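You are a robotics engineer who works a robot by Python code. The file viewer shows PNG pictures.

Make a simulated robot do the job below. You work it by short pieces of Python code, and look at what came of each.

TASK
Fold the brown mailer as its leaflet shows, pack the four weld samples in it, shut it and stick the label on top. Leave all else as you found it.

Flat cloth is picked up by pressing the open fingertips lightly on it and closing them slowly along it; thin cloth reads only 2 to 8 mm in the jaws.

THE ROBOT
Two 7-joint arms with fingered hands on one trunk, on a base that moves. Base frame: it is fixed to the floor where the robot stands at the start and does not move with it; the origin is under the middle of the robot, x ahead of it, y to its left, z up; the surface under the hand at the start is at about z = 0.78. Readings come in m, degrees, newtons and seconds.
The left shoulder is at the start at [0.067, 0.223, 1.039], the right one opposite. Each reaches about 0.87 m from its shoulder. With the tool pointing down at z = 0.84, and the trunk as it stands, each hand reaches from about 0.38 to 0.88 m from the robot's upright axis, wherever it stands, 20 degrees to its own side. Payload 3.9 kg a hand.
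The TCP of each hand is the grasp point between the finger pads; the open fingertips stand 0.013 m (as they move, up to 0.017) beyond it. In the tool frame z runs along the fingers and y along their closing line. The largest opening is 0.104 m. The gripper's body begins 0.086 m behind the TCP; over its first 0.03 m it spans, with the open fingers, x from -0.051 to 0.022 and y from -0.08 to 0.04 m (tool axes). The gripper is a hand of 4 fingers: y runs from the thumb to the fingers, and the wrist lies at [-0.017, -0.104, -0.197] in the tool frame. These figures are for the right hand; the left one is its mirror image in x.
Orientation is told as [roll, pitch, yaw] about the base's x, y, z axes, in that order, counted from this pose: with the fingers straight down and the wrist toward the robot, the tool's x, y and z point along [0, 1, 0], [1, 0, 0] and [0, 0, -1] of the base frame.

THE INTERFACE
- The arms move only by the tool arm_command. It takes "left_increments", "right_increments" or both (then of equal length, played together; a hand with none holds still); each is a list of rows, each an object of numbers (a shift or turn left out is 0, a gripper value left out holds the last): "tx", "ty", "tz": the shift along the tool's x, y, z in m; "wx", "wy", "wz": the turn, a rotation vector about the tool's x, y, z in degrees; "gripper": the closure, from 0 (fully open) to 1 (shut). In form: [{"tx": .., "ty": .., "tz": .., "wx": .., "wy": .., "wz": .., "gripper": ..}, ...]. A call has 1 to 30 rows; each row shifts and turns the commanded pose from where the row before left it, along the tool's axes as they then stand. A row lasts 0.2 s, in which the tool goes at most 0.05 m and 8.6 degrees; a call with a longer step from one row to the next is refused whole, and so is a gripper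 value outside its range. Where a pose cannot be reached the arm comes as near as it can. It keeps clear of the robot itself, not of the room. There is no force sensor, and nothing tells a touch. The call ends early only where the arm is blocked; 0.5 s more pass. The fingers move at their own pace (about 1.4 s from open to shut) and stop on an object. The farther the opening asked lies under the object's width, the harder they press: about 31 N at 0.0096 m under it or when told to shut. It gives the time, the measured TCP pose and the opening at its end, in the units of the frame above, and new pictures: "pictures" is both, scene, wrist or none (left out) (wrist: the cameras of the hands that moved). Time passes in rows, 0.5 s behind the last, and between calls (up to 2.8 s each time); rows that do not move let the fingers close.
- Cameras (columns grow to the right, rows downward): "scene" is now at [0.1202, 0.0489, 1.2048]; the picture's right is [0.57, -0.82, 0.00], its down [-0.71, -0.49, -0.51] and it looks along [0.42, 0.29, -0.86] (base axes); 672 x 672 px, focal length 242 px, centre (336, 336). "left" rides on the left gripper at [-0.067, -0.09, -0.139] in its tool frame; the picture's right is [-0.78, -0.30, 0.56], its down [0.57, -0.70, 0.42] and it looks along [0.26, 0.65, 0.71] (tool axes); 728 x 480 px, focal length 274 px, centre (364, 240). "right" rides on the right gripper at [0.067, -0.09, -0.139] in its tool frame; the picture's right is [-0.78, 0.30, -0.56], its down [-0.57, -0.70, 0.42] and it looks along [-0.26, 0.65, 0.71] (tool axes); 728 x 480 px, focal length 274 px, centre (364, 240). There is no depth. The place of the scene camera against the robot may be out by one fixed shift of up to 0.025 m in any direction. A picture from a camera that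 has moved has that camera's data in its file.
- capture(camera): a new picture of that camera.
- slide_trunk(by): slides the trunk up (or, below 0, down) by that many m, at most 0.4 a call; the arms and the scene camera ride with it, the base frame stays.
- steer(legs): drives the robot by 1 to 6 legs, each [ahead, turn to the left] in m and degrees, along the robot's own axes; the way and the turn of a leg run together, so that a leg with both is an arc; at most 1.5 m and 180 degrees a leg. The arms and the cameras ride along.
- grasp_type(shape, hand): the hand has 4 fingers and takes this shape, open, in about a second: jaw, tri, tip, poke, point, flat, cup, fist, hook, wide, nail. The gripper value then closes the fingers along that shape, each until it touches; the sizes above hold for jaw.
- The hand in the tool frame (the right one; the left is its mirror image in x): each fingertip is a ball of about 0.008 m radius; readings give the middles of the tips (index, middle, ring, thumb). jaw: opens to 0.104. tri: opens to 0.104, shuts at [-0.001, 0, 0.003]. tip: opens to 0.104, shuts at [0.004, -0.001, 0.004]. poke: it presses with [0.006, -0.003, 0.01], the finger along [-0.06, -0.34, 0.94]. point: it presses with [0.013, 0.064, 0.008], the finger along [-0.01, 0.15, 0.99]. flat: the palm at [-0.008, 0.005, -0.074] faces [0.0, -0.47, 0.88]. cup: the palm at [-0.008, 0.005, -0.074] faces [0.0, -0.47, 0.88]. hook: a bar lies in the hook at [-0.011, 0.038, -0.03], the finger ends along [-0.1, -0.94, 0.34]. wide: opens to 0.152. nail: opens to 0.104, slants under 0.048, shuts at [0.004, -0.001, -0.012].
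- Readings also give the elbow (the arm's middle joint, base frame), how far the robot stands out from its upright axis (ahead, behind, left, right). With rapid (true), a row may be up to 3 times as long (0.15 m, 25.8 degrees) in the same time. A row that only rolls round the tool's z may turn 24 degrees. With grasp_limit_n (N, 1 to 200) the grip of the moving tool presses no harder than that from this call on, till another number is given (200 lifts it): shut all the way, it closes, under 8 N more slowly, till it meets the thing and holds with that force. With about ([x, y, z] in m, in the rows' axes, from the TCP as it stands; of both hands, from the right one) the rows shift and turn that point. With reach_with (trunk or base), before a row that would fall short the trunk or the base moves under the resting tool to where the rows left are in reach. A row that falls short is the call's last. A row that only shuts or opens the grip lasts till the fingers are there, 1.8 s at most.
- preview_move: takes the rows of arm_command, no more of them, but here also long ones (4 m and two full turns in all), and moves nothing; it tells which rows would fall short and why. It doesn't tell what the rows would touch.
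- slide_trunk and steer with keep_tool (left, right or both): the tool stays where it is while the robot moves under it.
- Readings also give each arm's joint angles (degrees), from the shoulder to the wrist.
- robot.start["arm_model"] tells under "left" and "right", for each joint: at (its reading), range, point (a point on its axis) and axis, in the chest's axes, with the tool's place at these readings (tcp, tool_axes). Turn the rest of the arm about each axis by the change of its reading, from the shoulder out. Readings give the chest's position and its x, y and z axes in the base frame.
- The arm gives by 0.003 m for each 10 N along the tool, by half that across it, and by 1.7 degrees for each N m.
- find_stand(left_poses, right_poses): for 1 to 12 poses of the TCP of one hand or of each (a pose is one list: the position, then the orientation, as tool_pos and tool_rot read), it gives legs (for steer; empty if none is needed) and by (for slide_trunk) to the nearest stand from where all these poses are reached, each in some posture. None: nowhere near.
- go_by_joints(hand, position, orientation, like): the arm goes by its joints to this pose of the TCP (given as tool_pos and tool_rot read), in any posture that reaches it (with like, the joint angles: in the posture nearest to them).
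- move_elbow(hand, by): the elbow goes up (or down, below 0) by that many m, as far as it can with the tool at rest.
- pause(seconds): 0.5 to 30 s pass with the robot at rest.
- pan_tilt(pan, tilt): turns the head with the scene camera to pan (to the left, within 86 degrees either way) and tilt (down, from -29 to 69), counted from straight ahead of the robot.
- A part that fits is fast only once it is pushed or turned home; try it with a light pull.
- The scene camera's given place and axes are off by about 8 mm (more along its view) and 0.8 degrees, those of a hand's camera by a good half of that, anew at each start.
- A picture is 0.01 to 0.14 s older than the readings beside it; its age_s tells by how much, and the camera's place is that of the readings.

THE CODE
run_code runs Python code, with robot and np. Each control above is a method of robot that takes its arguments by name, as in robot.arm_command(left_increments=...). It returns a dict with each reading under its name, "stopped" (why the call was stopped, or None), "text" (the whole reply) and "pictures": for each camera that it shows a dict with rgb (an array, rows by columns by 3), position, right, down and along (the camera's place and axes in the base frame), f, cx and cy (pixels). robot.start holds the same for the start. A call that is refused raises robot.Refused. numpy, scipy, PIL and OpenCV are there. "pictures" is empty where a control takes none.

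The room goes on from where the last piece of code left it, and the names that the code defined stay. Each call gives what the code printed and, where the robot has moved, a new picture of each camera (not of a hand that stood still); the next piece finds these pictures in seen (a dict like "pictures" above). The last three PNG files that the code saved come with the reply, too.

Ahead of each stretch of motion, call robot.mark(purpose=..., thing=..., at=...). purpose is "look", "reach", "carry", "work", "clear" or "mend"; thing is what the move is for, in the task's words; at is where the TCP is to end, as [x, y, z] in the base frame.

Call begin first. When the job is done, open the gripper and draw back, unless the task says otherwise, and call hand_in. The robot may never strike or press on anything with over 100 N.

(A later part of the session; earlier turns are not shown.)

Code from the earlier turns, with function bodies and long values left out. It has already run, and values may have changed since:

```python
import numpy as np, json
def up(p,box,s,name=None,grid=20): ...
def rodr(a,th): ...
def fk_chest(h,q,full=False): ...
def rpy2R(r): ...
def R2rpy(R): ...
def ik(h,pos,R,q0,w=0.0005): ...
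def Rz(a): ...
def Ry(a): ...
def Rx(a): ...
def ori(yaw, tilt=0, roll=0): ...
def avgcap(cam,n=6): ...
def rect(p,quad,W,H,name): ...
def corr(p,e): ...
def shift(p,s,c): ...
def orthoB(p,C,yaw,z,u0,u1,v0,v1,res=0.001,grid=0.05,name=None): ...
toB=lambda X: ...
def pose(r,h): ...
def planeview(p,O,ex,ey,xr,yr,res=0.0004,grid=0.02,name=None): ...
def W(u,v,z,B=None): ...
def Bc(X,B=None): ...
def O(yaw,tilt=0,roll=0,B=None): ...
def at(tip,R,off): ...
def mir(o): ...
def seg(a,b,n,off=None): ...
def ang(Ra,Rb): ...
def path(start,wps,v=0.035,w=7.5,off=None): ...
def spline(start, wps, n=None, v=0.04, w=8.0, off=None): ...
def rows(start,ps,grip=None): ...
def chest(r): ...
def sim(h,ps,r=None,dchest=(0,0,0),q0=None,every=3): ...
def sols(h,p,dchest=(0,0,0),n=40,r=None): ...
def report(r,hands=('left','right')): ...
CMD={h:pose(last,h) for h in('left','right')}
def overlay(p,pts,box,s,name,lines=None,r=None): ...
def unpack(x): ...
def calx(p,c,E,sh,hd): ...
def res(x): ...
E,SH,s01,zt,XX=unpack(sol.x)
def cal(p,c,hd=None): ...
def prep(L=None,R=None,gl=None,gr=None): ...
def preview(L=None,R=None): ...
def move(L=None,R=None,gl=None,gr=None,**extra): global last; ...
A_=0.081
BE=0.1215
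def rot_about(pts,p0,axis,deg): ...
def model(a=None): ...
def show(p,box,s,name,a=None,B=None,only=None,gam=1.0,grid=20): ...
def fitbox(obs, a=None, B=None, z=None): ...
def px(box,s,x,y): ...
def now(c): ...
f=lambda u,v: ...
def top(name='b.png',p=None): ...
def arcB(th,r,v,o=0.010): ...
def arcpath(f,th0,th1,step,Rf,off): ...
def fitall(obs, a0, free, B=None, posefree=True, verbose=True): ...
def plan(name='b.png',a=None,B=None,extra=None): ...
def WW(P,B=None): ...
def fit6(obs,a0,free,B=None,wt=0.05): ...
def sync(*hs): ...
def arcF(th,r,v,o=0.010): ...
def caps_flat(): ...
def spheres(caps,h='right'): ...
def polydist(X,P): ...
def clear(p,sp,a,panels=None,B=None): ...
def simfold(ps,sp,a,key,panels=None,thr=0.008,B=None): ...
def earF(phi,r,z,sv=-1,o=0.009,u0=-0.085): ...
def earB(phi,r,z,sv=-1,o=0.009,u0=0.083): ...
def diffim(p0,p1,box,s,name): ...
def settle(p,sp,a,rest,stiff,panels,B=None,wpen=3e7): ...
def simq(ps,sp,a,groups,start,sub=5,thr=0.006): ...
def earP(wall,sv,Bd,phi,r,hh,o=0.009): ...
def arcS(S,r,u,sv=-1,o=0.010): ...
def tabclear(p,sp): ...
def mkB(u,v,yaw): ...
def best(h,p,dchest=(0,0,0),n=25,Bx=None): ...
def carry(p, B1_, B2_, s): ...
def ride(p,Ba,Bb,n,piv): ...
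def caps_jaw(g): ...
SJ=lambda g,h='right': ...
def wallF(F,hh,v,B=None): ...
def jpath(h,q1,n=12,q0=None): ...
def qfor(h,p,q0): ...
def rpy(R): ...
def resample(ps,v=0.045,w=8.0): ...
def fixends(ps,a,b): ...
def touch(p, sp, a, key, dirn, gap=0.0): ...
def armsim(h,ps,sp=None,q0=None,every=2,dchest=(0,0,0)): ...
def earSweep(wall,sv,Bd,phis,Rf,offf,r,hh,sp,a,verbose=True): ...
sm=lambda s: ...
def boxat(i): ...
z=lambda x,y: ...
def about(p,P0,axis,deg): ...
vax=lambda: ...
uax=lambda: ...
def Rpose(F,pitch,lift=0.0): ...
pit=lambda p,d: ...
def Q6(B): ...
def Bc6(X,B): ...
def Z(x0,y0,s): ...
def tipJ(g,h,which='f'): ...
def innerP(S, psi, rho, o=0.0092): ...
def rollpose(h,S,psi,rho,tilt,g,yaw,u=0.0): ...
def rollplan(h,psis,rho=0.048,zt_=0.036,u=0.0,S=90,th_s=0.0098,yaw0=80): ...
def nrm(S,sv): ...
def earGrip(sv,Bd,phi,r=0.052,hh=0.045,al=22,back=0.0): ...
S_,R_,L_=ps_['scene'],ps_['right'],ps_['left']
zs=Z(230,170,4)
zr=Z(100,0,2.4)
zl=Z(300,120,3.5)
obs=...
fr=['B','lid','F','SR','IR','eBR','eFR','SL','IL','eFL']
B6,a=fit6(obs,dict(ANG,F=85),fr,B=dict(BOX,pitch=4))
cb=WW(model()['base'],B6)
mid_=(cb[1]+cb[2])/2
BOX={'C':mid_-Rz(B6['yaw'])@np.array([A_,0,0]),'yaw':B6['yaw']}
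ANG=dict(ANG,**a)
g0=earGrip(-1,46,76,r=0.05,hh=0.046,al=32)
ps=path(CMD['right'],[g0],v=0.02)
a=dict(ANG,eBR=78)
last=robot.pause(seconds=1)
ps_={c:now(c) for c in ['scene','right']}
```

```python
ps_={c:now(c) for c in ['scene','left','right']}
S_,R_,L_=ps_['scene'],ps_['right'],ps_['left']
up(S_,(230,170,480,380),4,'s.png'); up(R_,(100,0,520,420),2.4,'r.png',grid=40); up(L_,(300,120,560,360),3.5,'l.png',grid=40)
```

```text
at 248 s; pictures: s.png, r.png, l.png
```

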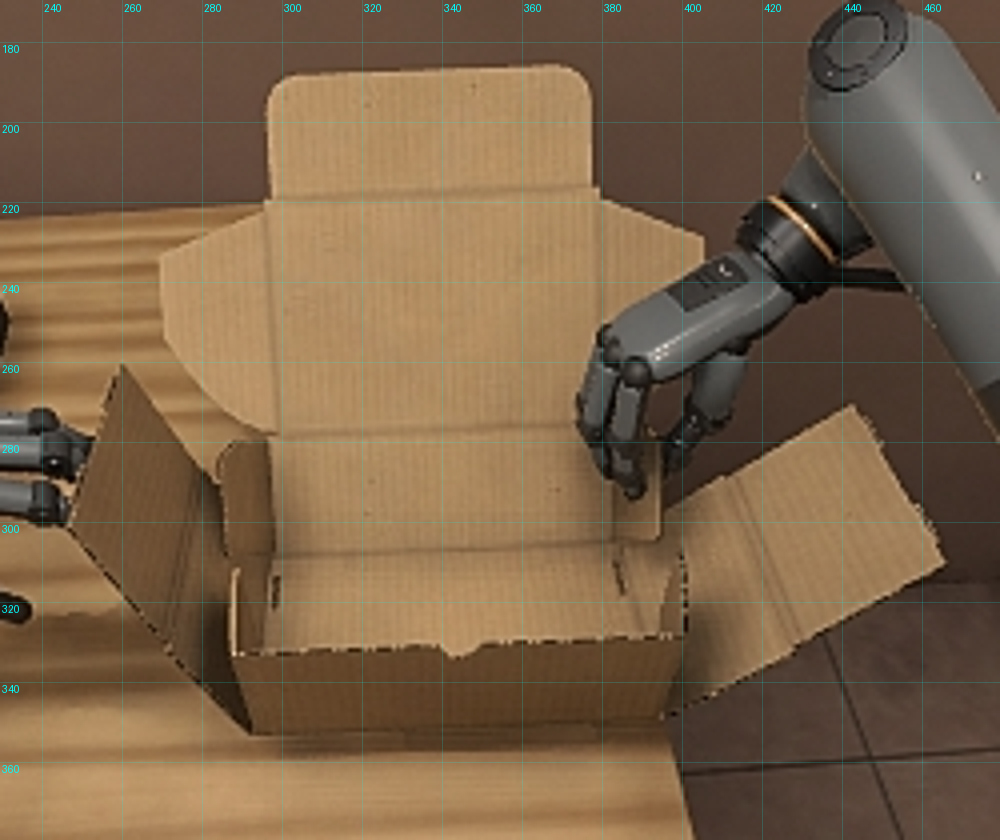

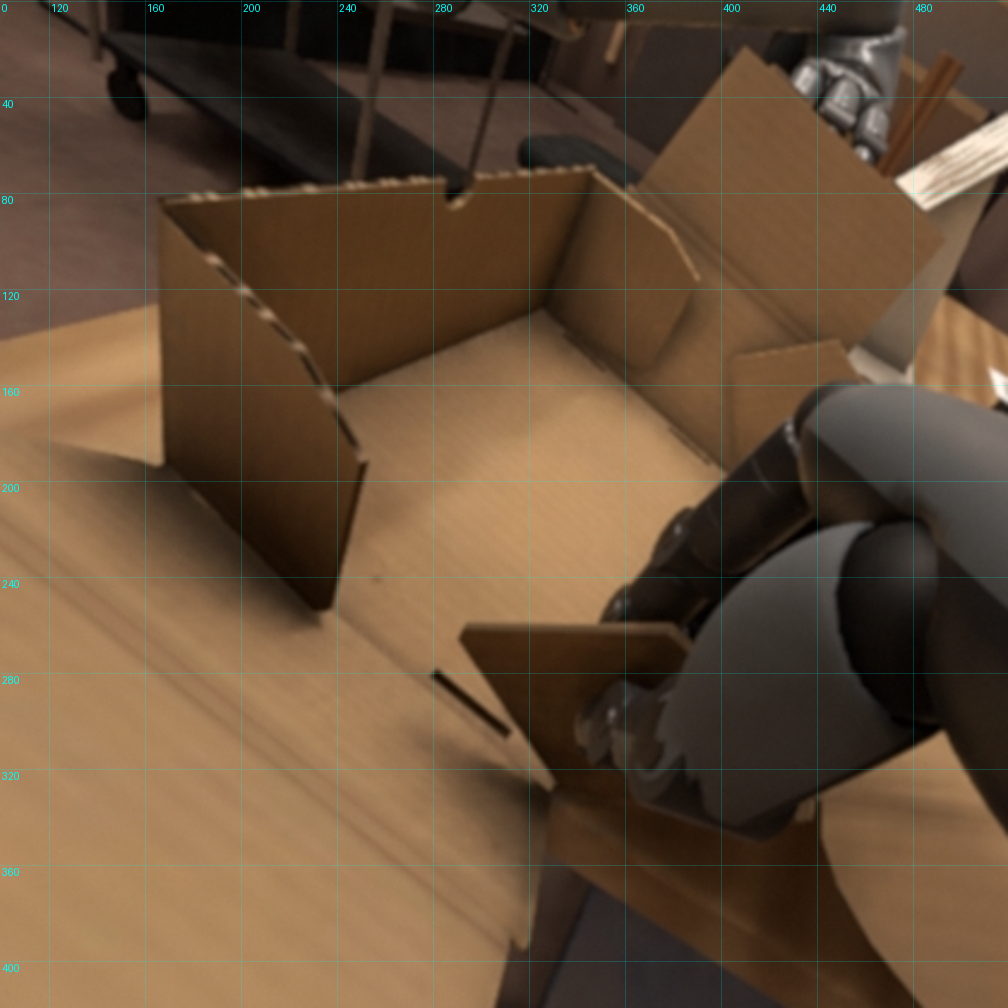

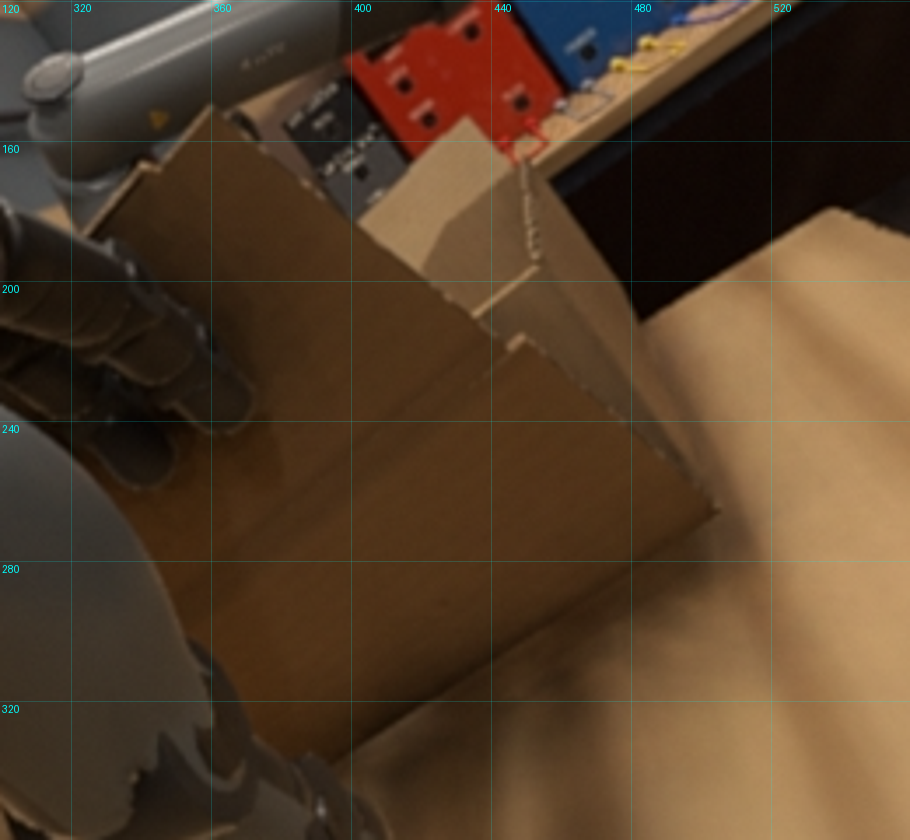

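```python
obs=[(S_,zs(264,200),'lid',2),(S_,zs(600,187),'lid',1),(S_,zs(160,258),'dL',5),(S_,zs(705,235),'dR',5),(S_,zs(851,404),'IR',2),(S_,zs(946,562),'IR',1),(S_,zs(795,652),'SR',1),(S_,zs(659,538),'eBR',1),
(S_,zs(231,655),'F',2),(S_,zs(686,635),'F',1),(S_,zs(615,541),'base',1),(S_,zs(121,365),'IL',2),(S_,zs(68,527),'IL',1),(S_,zs(252,735),'base',3),(S_,zs(237,570),'eFL',3),
(R_,zr(160,202),'F',1),(R_,zr(594,170),'F',2),(R_,zr(543,309),'base',3),(R_,zr(165,464),'base',0),(R_,zr(745,45),'IL',1),(R_,zr(944,240),'IL',2),(R_,zr(698,278),'eFL',3),(R_,zr(365,461),'eFR',3),(R_,zr(628,187),'SL',1),(R_,zr(527,950),'SR',2),(R_,zr(459,637),'eBR',1),(R_,zr(672,628),'eBR',3),(R_,zr(555,790),'base',1),(R_,zr(471,704),'sRB',None),
(L_,zl(212,104),'IL',1),(L_,zl(522,335),'SL',1),(L_,zl(719,511),'base',3),(L_,zl(538,266),'F',2),(L_,zl(525,160),'F',1),(L_,zl(466,116),'IR',1)]
B6,a=fit6(obs,ANG,fr,B=B6)
print(np.round(Bc(WW(model()['base'],B6)),4))
cb=WW(model()['base'],B6); mid_=(cb[1]+cb[2])/2; mid_[2]=zt
BOX={'C':mid_-Rz(B6['yaw'])@np.array([A_,0,0]),'yaw':B6['yaw']}; ANG=dict(ANG,**a)
# ear frame now, and the hand relative to it
def earFrame(B,Bd,phi,sv=-1):
    b=np.radians(Bd); t=np.radians(phi); h=np.array([np.cos(b),0,np.sin(b)]); n=np.array([-np.sin(b),0,np.cos(b)]); ov=np.array([0,sv,0.])
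    e=np.cos(t)*ov+np.sin(t)*n; return (B['C']+Q6(B)@np.array([A_,sv*BE,0]),Q6(B)@np.c_[h,e,np.cross(h,e)])
E0=earFrame(B6,a['B'],a['eBR']); pr=pose(last,'right'); rel=(E0[1].T@(pr[0]-E0[0]),E0[1].T@pr[1]); print(np.round(rel[0],4)); print(np.round(rel[1],2))
def handAt(Bd,phi,dz=0,B=None):
    E=earFrame(B or BOX,Bd,phi); return (E[0]+E[1]@rel[0]+np.array([0,0,dz]),E[1]@rel[1])
Be=a['B']-B6['pitch']; Bs=np.linspace(Be,89,11)[1:]
psR=[handAt(b,a['eBR']+(91-a['eBR'])*min(1,(b-Be)/30)) for b in Bs]
print(np.round(Bc(psR[0][0])-Bc(CMD['right'][0]),4))
Sl=np.r_[np.linspace(72,86,6),[86]*4]
psL=[rollpose('left',S,0,0.05,40,0.25,79) for S in Sl]; psL=[touch(p,SJ(.25,'left'),dict(ANG,SL=S,IL=0),'IL',nrm(S,1)) for p,S in zip(psL,Sl)]
print(np.round(Bc(psL[0][0])-Bc(CMD['left'][0]),4))
aa=dict(ANG,B=90,lid=0,eBR=91,SL=86,IL=0,eBL=88)
for h,p,g in(('right',psR[-1],1),('left',psL[-1],.25)): print({k:(int(d*1000),str(w)) for k,(d,w) in clear(p,SJ(g,h),aa).items() if d<0.03})
armsim('right',psR,every=3); preview(L=psL,R=psR)
```

```text
box in B0 [ 0.0157 -0.1212  0.0114] -6.18 pitch 6.9 roll -0.3 {'B': 52.5, 'lid': -7.9, 'F': 83.4, 'SR': 38.6, 'IR': 2.8, 'eBR': 80.0, 'eFR': 80.6, 'SL': 71.2, 'IL': -6.3, 'eFL': 85.3} res [-0.3 -0.  -1.6 -0.3 -0.4 -0.2 -0.6 -0.3  0.6 -1.1  0.3 -0.2 -0.7 -0.4
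 -0.9  0.4 -0.8 -0.1  0.4 -0.4  0.6 -1.1 -1.  -1.2 -1.   0.1 -0.3  0.
 -1.   0.4  0.6 -1.   0.7 -0.9 -1.1  0.2 -3.2  1.3  0.3  0.7  2.2 -0.4
 -0.7  1.9  0.4  1.2  0.6  0.1 -1.9 -1.5  2.3  2.2 -0.9 -0.6  1.3  2.
  1.6  1.1 -1.4 -0.1 -1.1 -0.3  3.2  1.4  1.6 -1.7  1.1 -2.8  1.6 -1.1]
[[-0.0799 -0.1308  0.0219]
 [ 0.0809 -0.13    0.0024]
 [ 0.0795  0.117   0.001 ]
 [-0.0813  0.1162  0.0205]]
[ 0.0428  0.0464 -0.0003]
[[-0.53  0.01 -0.84]
 [ 0.84  0.07 -0.53]
 [ 0.05 -1.   -0.04]]
[-0.0049 -0.0004 -0.0044]
[-0.0086 -0.0073 -0.0009]
{'base': (27, 'idx'), 'eFR': (18, 'th2'), 'B': (11, 'ring'), 'eBR': (0, 'idx'), 'lid': (20, 'ring2'), 'dR': (22, 'ring'), 'SR': (19, 'th'), 'IR': (23, 'cam')}
{'IL': (0, 'idx')}
right 0 [40, 35, -14, 75, 88, -99, -65] err 0.0 margin 16 wrist [ 0.12 -0.38  0.24] leaf 672
right 3 [28, 38, -13, 96, 80, -89, -62] err 0.0 margin 26 wrist [ 0.06 -0.37  0.25] leaf 664
right 6 [17, 38, -12, 111, 68, -78, -61] err 0.0 margin 33 wrist [-0.   -0.35  0.24] leaf 658
right 9 [6, 38, -12, 120, 59, -67, -67] err 0.0 margin 24 wrist [-0.06 -0.35  0.22] leaf 663
rows 10 every row is in reach
left fingertips at the last pose, as now bent (base frame): [[0.346, 0.218, 0.92], [0.366, 0.226, 0.92], [0.387, 0.237, 0.923], [0.329, 0.29, 0.86]]
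right fingertips at the last pose, as now bent (base frame): [[0.444, -0.026, 0.818], [0.459, -0.022, 0.827], [0.473, -0.019, 0.84], [0.452, -0.037, 0.823]]
at 248 s; pictures: scene
```

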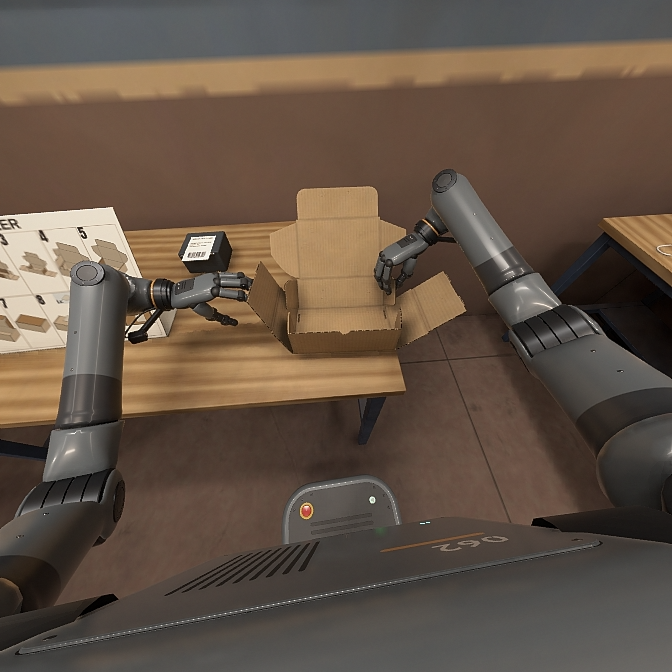

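```python
sh=[vax()*0.015*sm((i-1)/7) for i in range(10)]
psR2=[(p[0]+s+np.array([0,0,dz]),p[1]) for p,s,dz in zip(psR,sh,[0.0035,0.003,0.0028,0.0026,0.0024,0.0022,0.002,0.0018,0.0016,0.0014])]
psL2=[(p[0]+s+uax()*du,p[1]) for p,s,du in zip(psL,sh,[0.002]+[-0.005]*9)]
robot.mark(purpose='work',thing='back wall of the mailer',at=list(map(float,psR2[-1][0])))
BOX={'C':BOX['C']+vax()*0.015,'yaw':BOX['yaw']}
r=move(L=psL2,R=psR2)
ps_={c:now(c) for c in ['scene','left','right']}
a=dict(ANG,B=89,lid=-2,eBR=91,SL=86,IL=0,eBL=88,eFL=88)
show(ps_['scene'],(230,130,480,380),4,'s.png',a=a,grid=20)
show(ps_['right'],(100,0,700,480),1.7,'r.png',a=a,grid=40,gam=.8)
show(ps_['left'],(200,60,600,400),2.4,'l.png',a=a,grid=40,gam=.7)
```

```text
t 250.5 stopped None
  >> left joints allow a turn about the tool's z of: [130.0, -150.0]
  >> right joints allow a turn about the tool's z of: [70.0, -220.0]
left err mm [0.4 0.2 0.3] deg 0.5 w 0.0773 q [ 15.  26.   4. 102. 101. -87. -61.]
   tips(box mm) [[-27, 142, 140], [-5, 145, 140], [18, 153, 143], [-29, 214, 80]] tool [[-12.1, 46.4, 4.0], [10.8, 47.2, 4.4], [34.1, 46.9, 0.0], [0.3, -46.7, 3.2]]
right err mm [-0.2 -3.4  2. ] deg 0.7 w 0.0017 q [  8.  39. -15. 120.  57. -67. -63.]
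   tips(box mm) [[30, -119, 41], [46, -120, 51], [60, -120, 63], [35, -133, 45]] tool [[7.0, 5.0, 2.5], [-11.2, 3.6, 2.2], [-29.2, 3.2, -0.9], [1.6, -8.7, 1.1]]
at 250 s; pictures: scene, right, left, s.png, r.png, l.png
```

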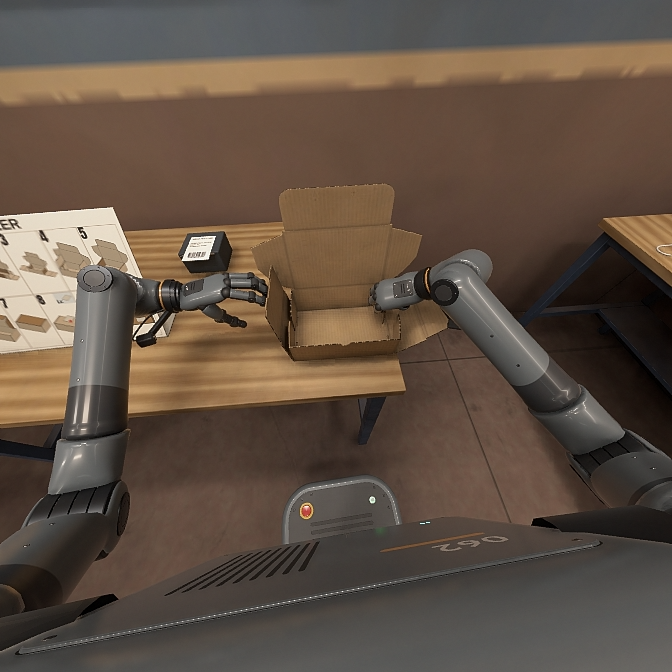

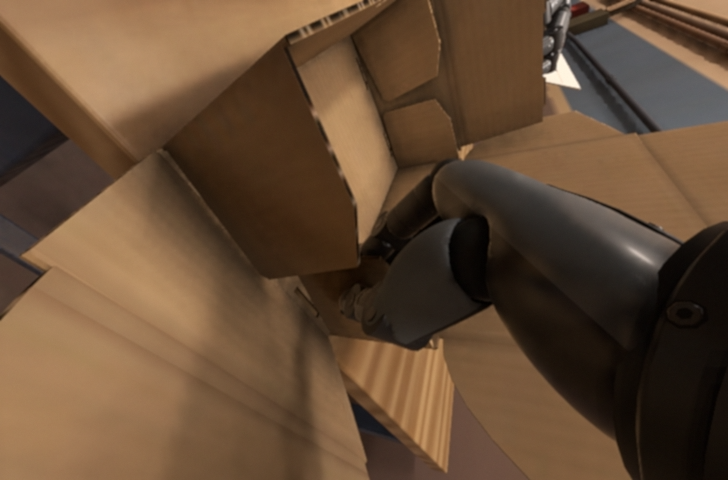

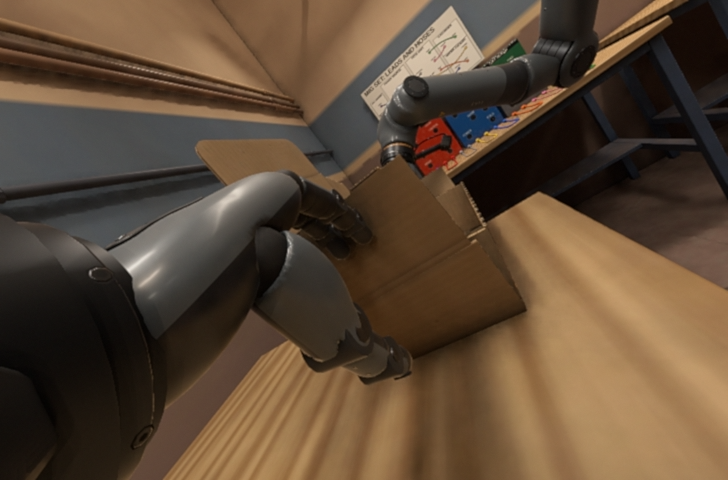

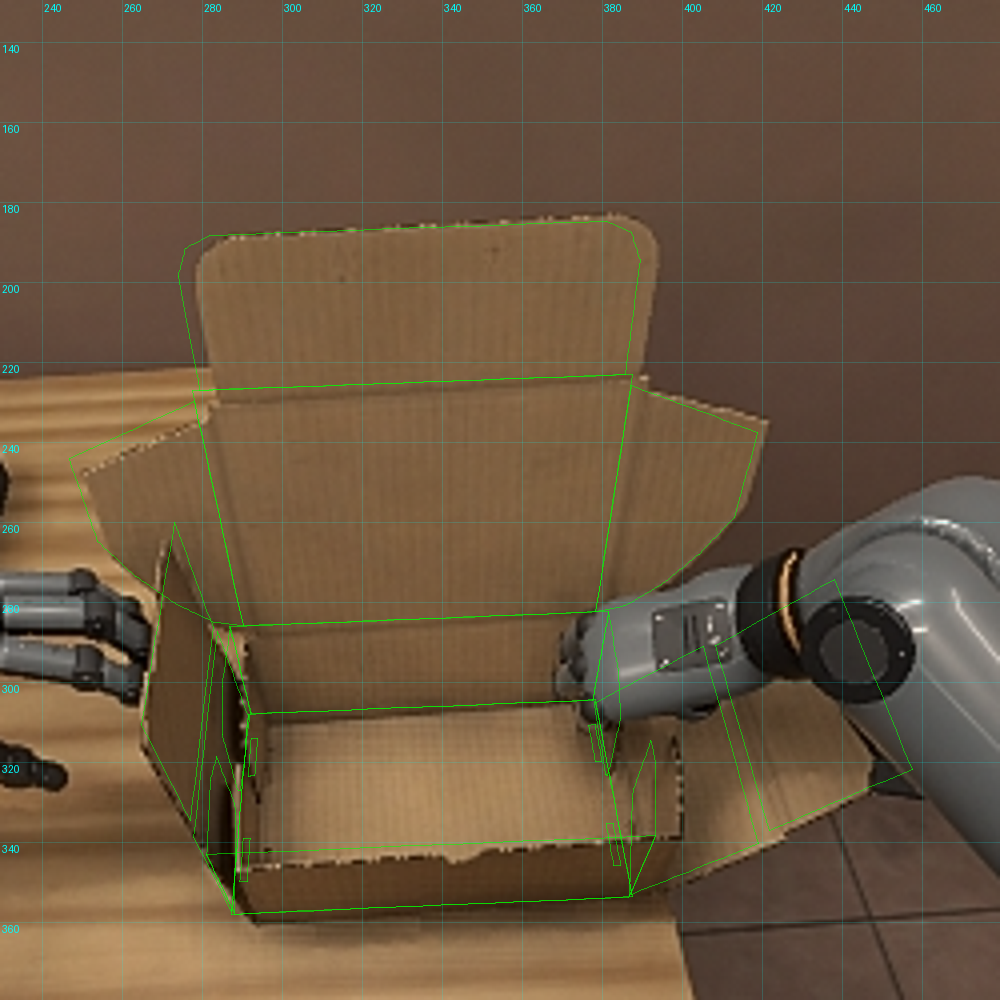

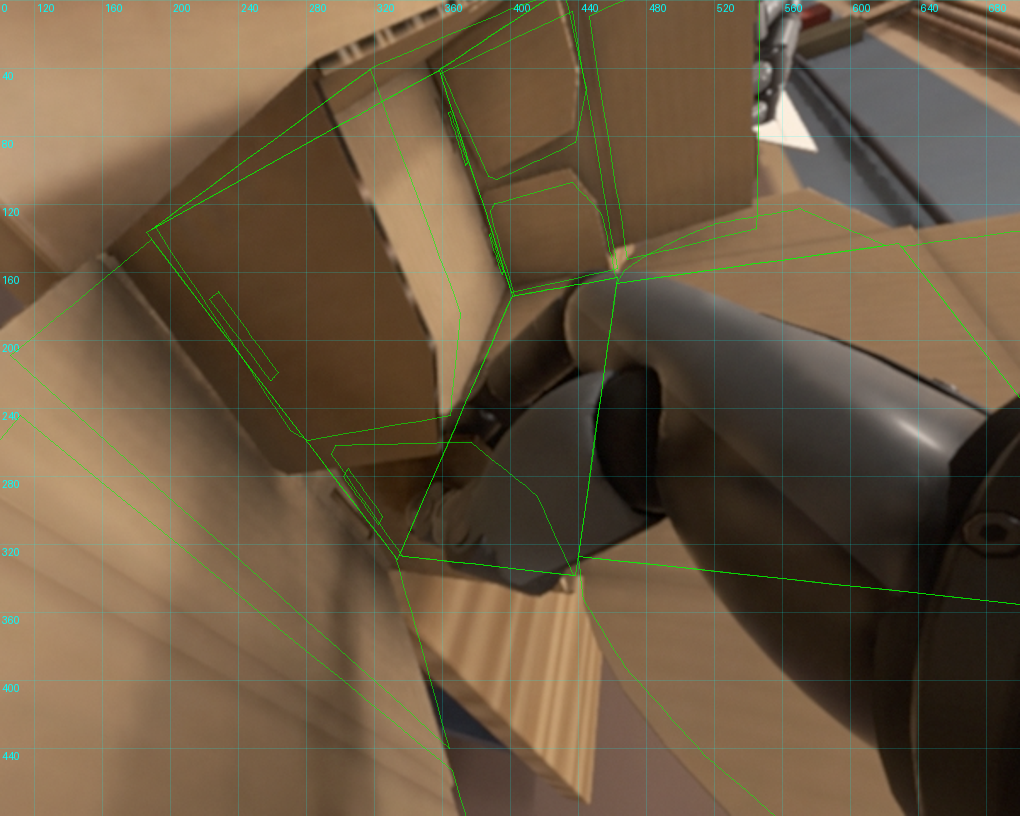

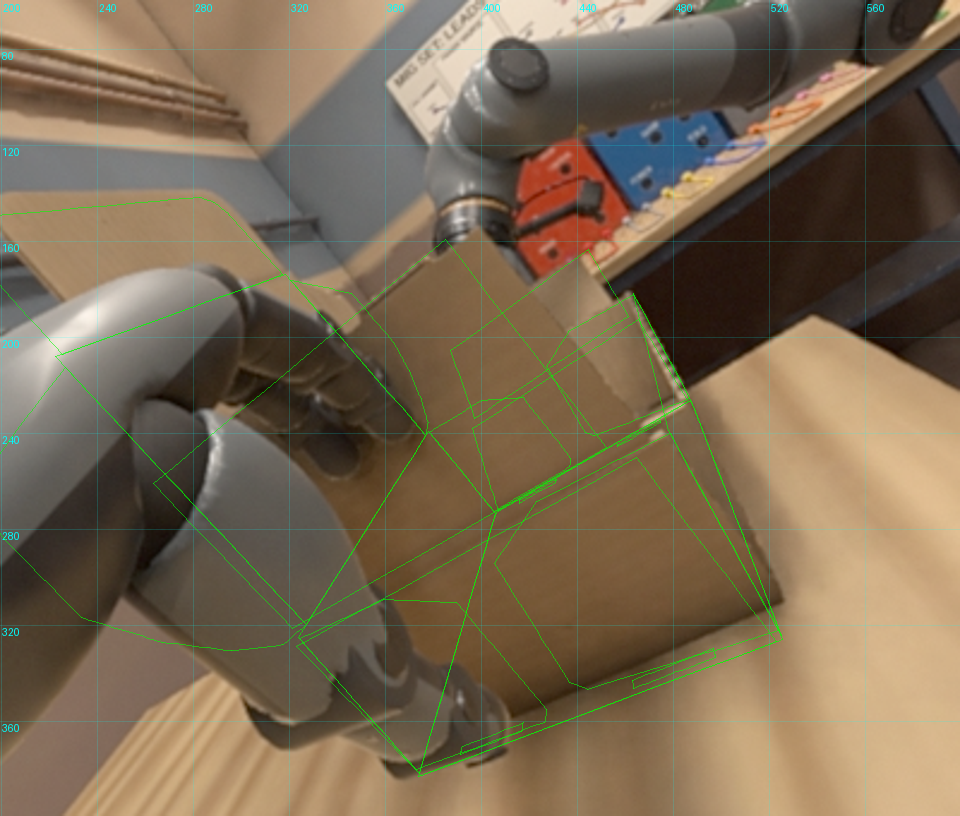

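```python
S_,R_,L_=ps_['scene'],ps_['right'],ps_['left']
def gam(p,g): q=dict(p); q['rgb']=(255*(p['rgb']/255.)**g).astype(np.uint8); return q
up(gam(S_,.8),(240,210,460,370),4.8,'s.png'); up(gam(R_,.7),(130,0,580,380),2.4,'r.png',grid=40); up(gam(L_,.8),(330,140,550,380),4,'l.png',grid=40)
```

```text
at 250 s; pictures: s.png, r.png, l.png
```

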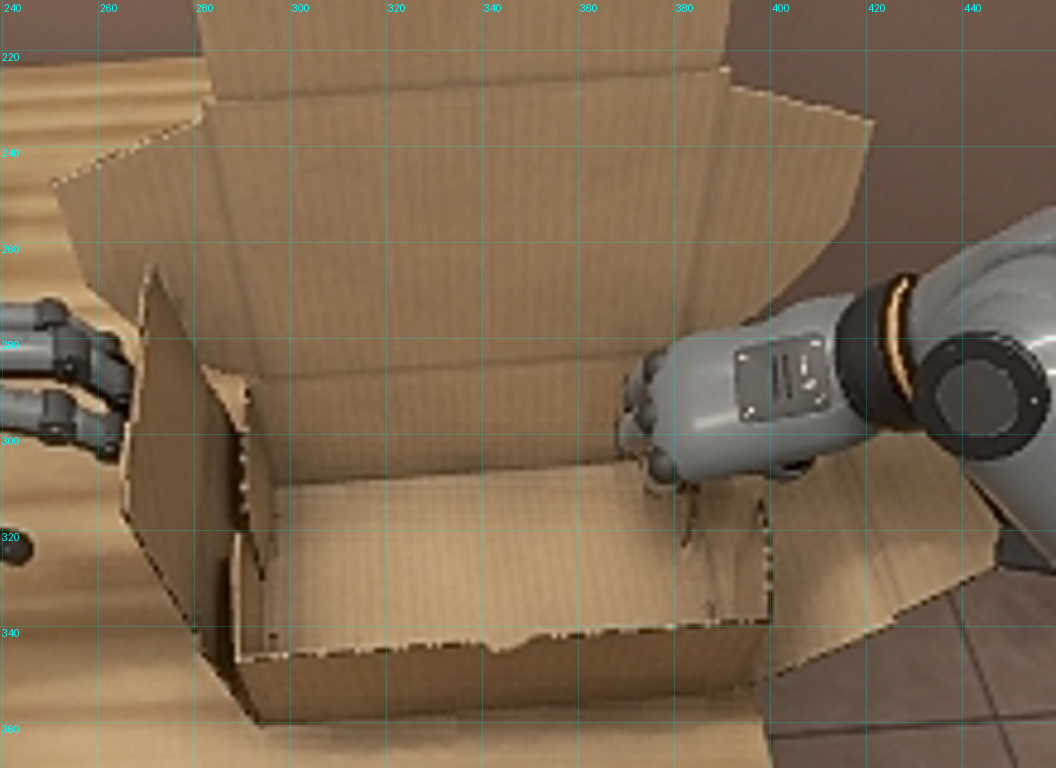

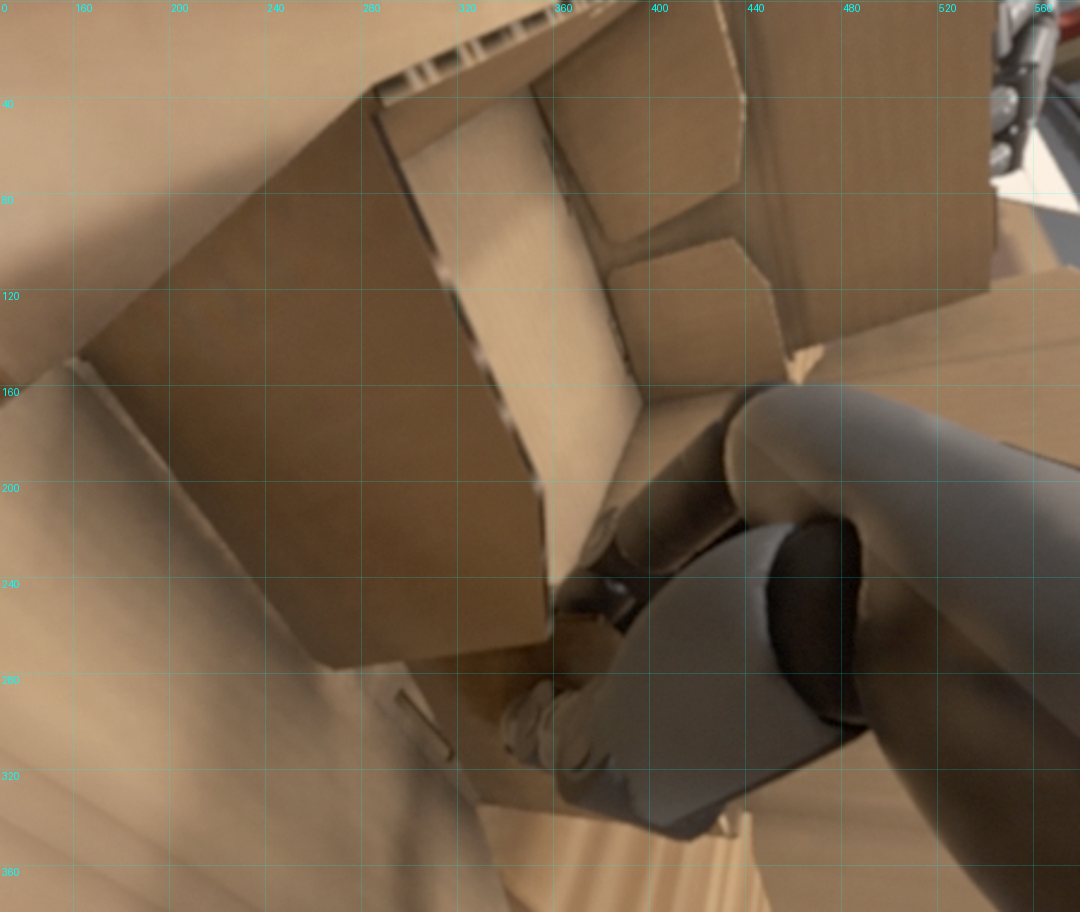

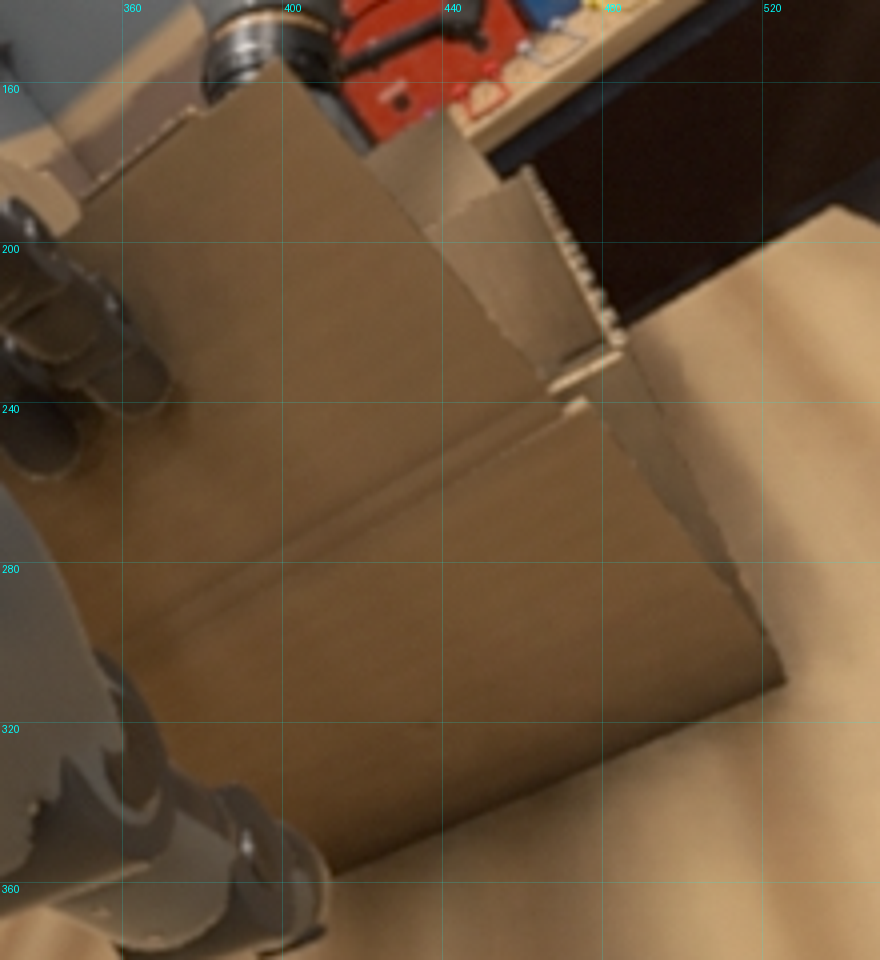

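```python
zs=Z(240,210,4.8); zr=Z(130,0,2.4); zl=Z(330,140,4)
obs=[(S_,zs(204,98),'lid',2),(S_,zs(730,67),'lid',1),(S_,zs(50,185),'dL',5),(S_,zs(875,120),'dR',5),(S_,zs(893,625),'SR',1),(S_,zs(239,659),'F',2),(S_,zs(771,619),'F',1),(S_,zs(275,487),'base',2),(S_,zs(152,264),'IL',2),(S_,zs(122,515),'IL',1),(S_,zs(259,725),'base',3),(S_,zs(239,535),'eFL',3),(S_,zs(247,380),'B',2),(S_,zs(762,502),'eFR',3),(S_,zs(243,510),'eBL',3),
(R_,zr(378,92),'F',1),(R_,zr(528,85),'base',3),(R_,zr(641,403),'base',2),(R_,zr(76,355),'base',0),(R_,zr(989,291),'IL',2),(R_,zr(740,180),'eFL',3),(R_,zr(735,238),'eBL',3),(R_,zr(551,636),'eFR',3),(R_,zr(477,803),'base',1),(R_,zr(425,725),'sRB',None),(R_,zr(597,616),'eBR',3),
(L_,zl(275,57),'IL',1),(L_,zl(583,400),'SL',1),(L_,zl(786,680),'base',3),(L_,zl(624,348),'F',2),(L_,zl(527,168),'F',1),(L_,zl(443,109),'IR',1)]
fr2=fr+['eBL']
B6,a=fit6(obs,dict(ANG,B=89,eBR=95,SL=82,eBL=88),fr2,B=BOX)
print(np.round(Bc(WW(model()['base'],B6)),4))
show(S_,(240,210,460,370),4.8,'s.png',a=a,B=B6,grid=20)
show(R_,(130,0,580,380),2.4,'r.png',a=a,B=B6,grid=40,gam=.7)
```

```text
box in B0 [ 1.12e-02 -1.17e-01  1.00e-04] -4.12 pitch 0.0 roll 0.2 {'B': 89.1, 'lid': -2.4, 'F': 81.6, 'SR': 36.7, 'IR': 6.7, 'eBR': 102.6, 'eFR': 79.6, 'SL': 82.8, 'IL': -5.5, 'eFL': 88.6, 'eBL': 85.5} res [-0.4 -0.9  0.4 -0.4  0.2 -1.4  0.8  2.5 -0.1  0.2 -1.6  0.5  0.4  0.8
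 -2.5 -0.8 -1.9 -0.8 -1.9 -1.7 -0.5  0.3 -0.6  0.5 -0.8 -0.3 -0.1  0.5
 -2.1 -0.   2.8  0.6  1.1 -1.8  1.6  3.  -0.6  3.   0.6  2.5 -1.   0.4
 -1.8  2.3 -3.3 -2.2  0.6  4.   0.6  1.4  0.2  0.1 -1.4 -1.6 -0.7 -0.5
  5.5  0.8  3.9 -2.2  3.3 -2.2  2.7 -2.1]
[[-0.0809 -0.1376 -0.0004]
 [ 0.081  -0.1318 -0.0004]
 [ 0.0721  0.115   0.0005]
 [-0.0897  0.1092  0.0006]]
at 250 s; pictures: s.png, r.png
```

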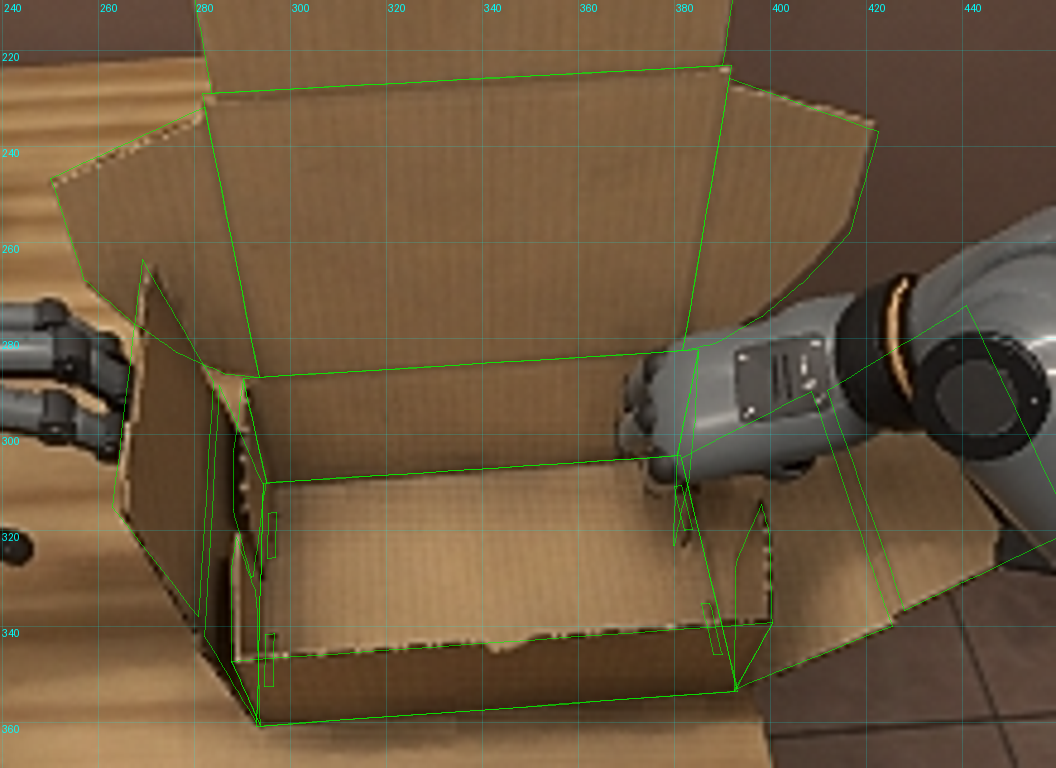

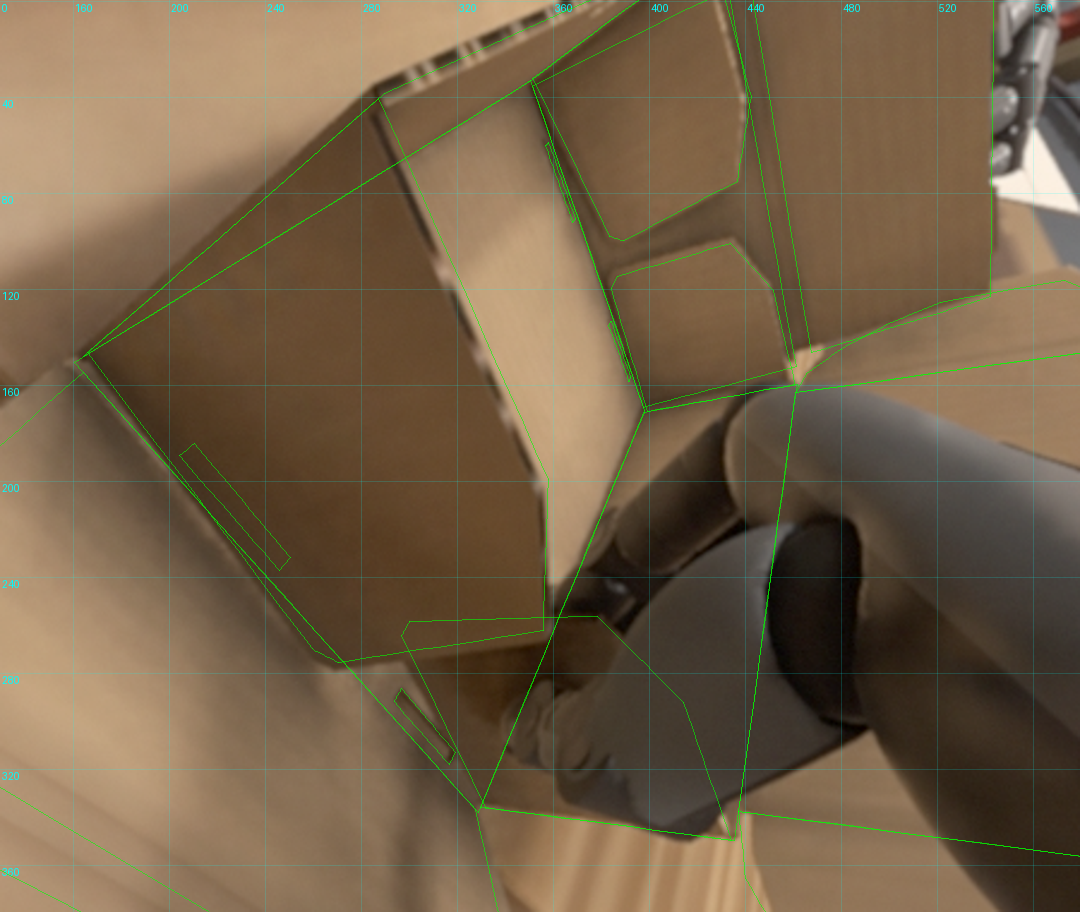

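```python
BOX={'C':np.r_[B6['C'][:2],zt],'yaw':B6['yaw']}; ANG=dict(ANG,**a)
x=Bc(CMD['left'][0]+CMD['left'][1]@tipJ(.25,'left')); print(np.round(x,4))
pl_=rollplan('left',np.arange(0,109,12),rho=0.05,u=x[0],yaw0=81)
psL=[touch(p,SJ(g,'left'),dict(ANG,SL=90,IL=psi),'IL',nrm(90+psi,1)) for p,g,tl,psi in pl_]; gl=[x_[1] for x_ in pl_]; print(np.round(gl,2))
print([np.round(Bc(p[0]+p[1]@tipJ(g,'left'))*1000).astype(int).tolist() for p,g in zip(psL,gl)])
robot.mark(purpose='work',thing='left inner wall of the mailer',at=list(map(float,psL[-1][0])))
r=move(L=psL,gl=gl,grasp_limit_n=25)
ps_={c:now(c) for c in ['scene','left','right']}
a=dict(ANG,SL=90,IL=108,eBL=90,eFL=90)
show(ps_['scene'],(220,210,460,370),4.2,'s.png',a=a,grid=20,gam=.8)
show(ps_['right'],(260,0,580,240),3.3,'r.png',a=a,grid=40,gam=.7)
show(ps_['left'],(260,60,600,400),2.8,'l.png',a=a,grid=40,gam=.7)
```

```text
[0.005  0.1567 0.1398]
[0.25 0.25 0.25 0.25 0.25 0.25 0.25 0.26 0.32 0.38]
[[5, 135, 141], [5, 123, 142], [5, 111, 141], [5, 100, 137], [5, 90, 131], [5, 81, 123], [5, 74, 114], [5, 69, 103], [5, 67, 92], [5, 67, 81]]
t 252.9 stopped None
  >> left joints allow a turn about the tool's z of: [130.0, -140.0]
left err mm [ 0.2 -2.2  1.9] deg 0.7 w 0.0633 q [ 22.  20.  -9.  95.  93. -85. -64.]
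   tips(box mm) [[-17, 64, 83], [5, 64, 84], [27, 68, 86], [-6, 127, 41]] tool [[-10.7, 40.8, 4.5], [10.8, 40.7, 3.2], [33.3, 38.6, -0.3], [0.0, -35.3, 3.6]]
right err mm [-0.7 -3.7  1.6] deg 0.5 w 0.0015 q [  8.  39. -15. 120.  58. -67. -64.]
   tips(box mm) [[30, -109, 41], [46, -110, 50], [60, -111, 62], [37, -124, 45]] tool [[7.0, 5.0, 2.5], [-11.2, 3.6, 2.2], [-29.2, 3.2, -0.9], [-0.6, -9.6, 1.8]]
at 253 s; pictures: scene, left, s.png, r.png, l.png
```

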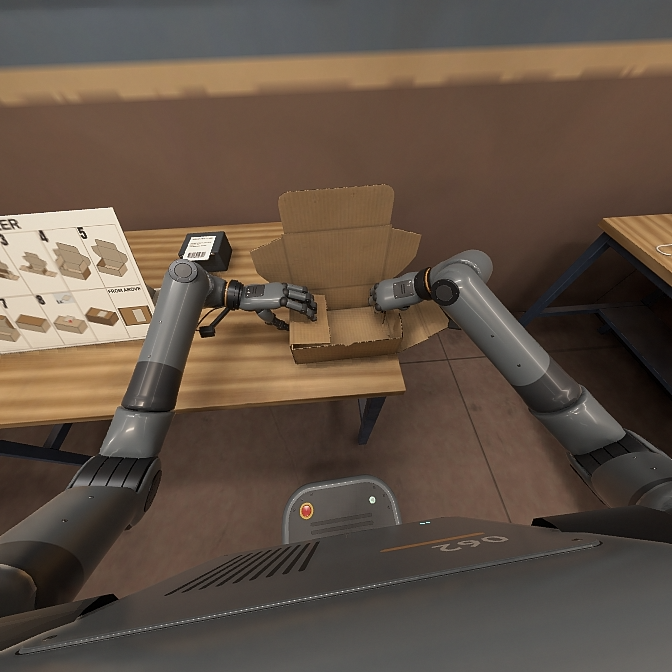

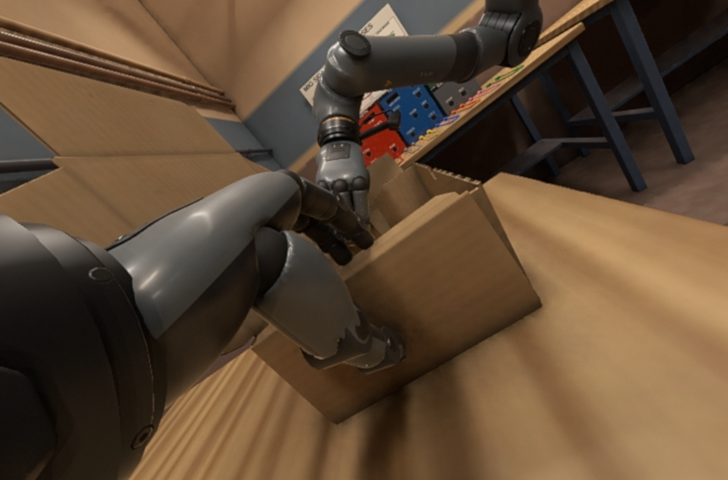

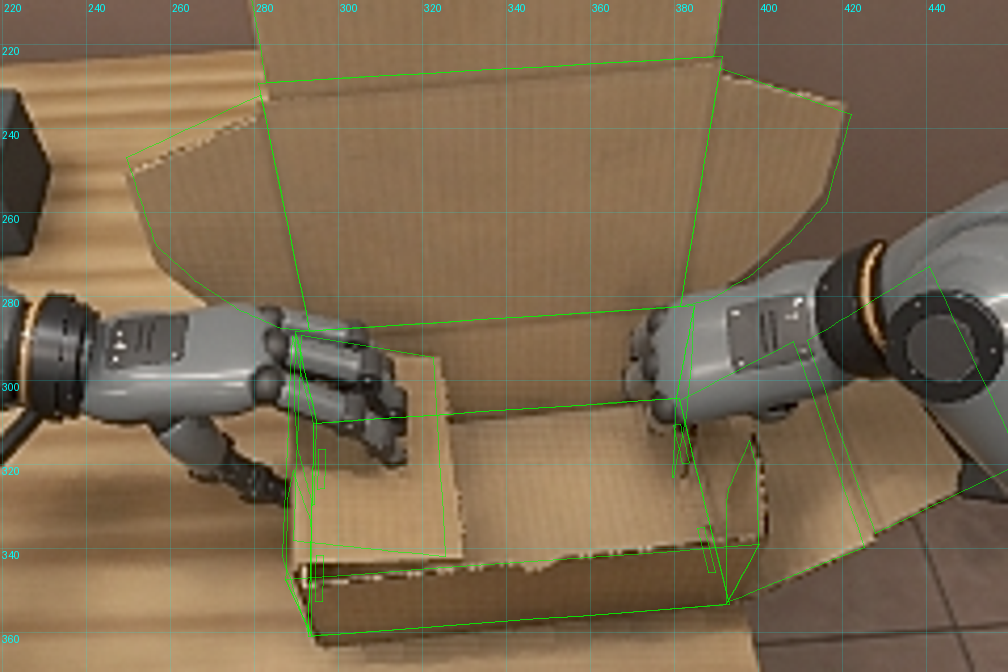

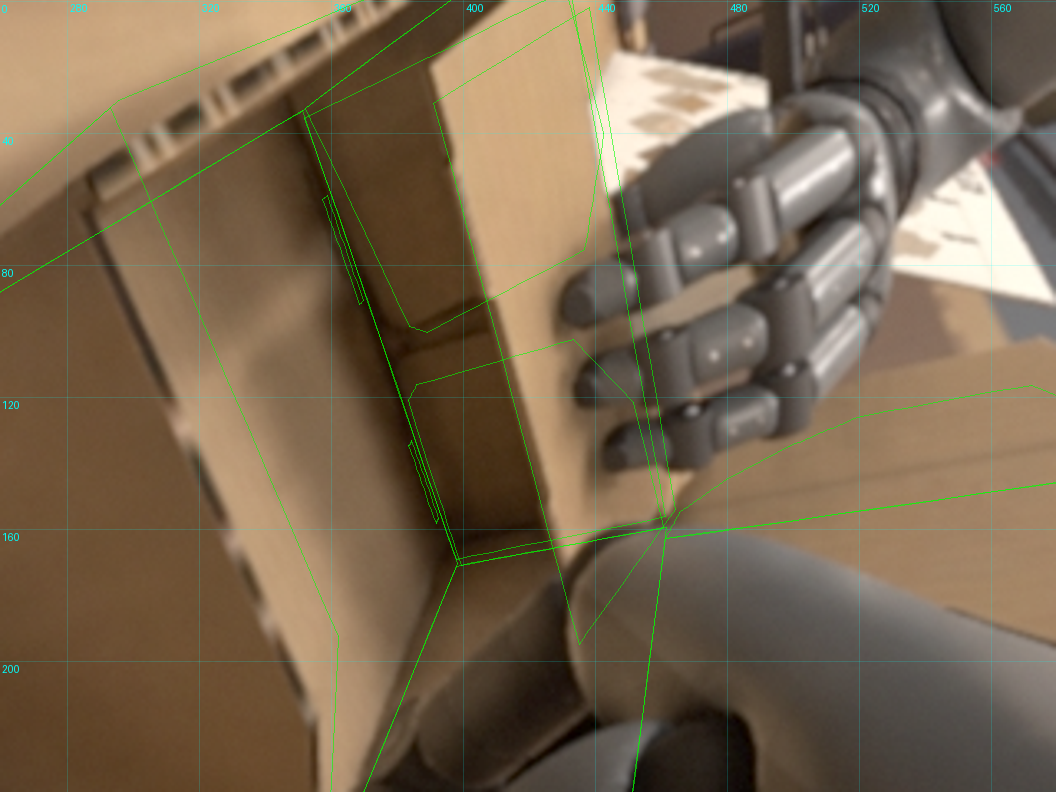

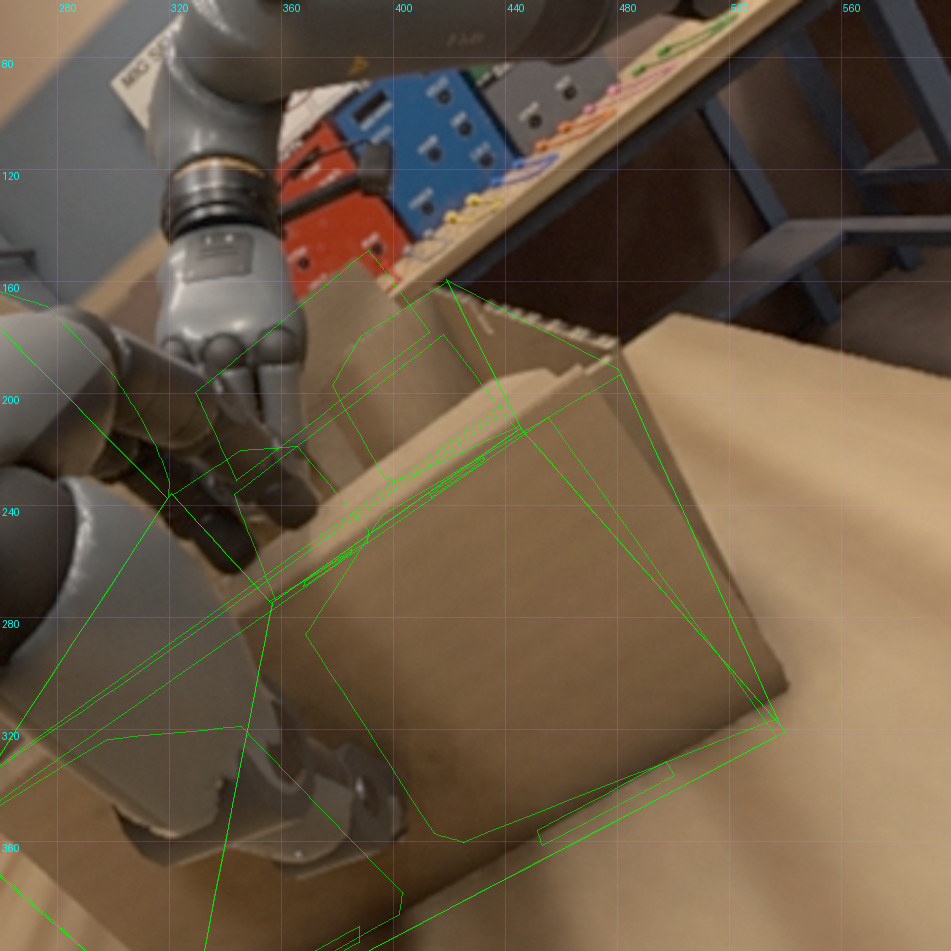

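```python
S_,R_,L_=ps_['scene'],ps_['right'],ps_['left']
up(gam(S_,.8),(240,210,460,370),4.8,'s.png'); up(gam(R_,.6),(130,0,580,380),2.4,'r.png',grid=40); up(gam(L_,.8),(240,140,560,440),3.2,'l.png',grid=40)
```

```text
at 253 s; pictures: s.png, r.png, l.png
```

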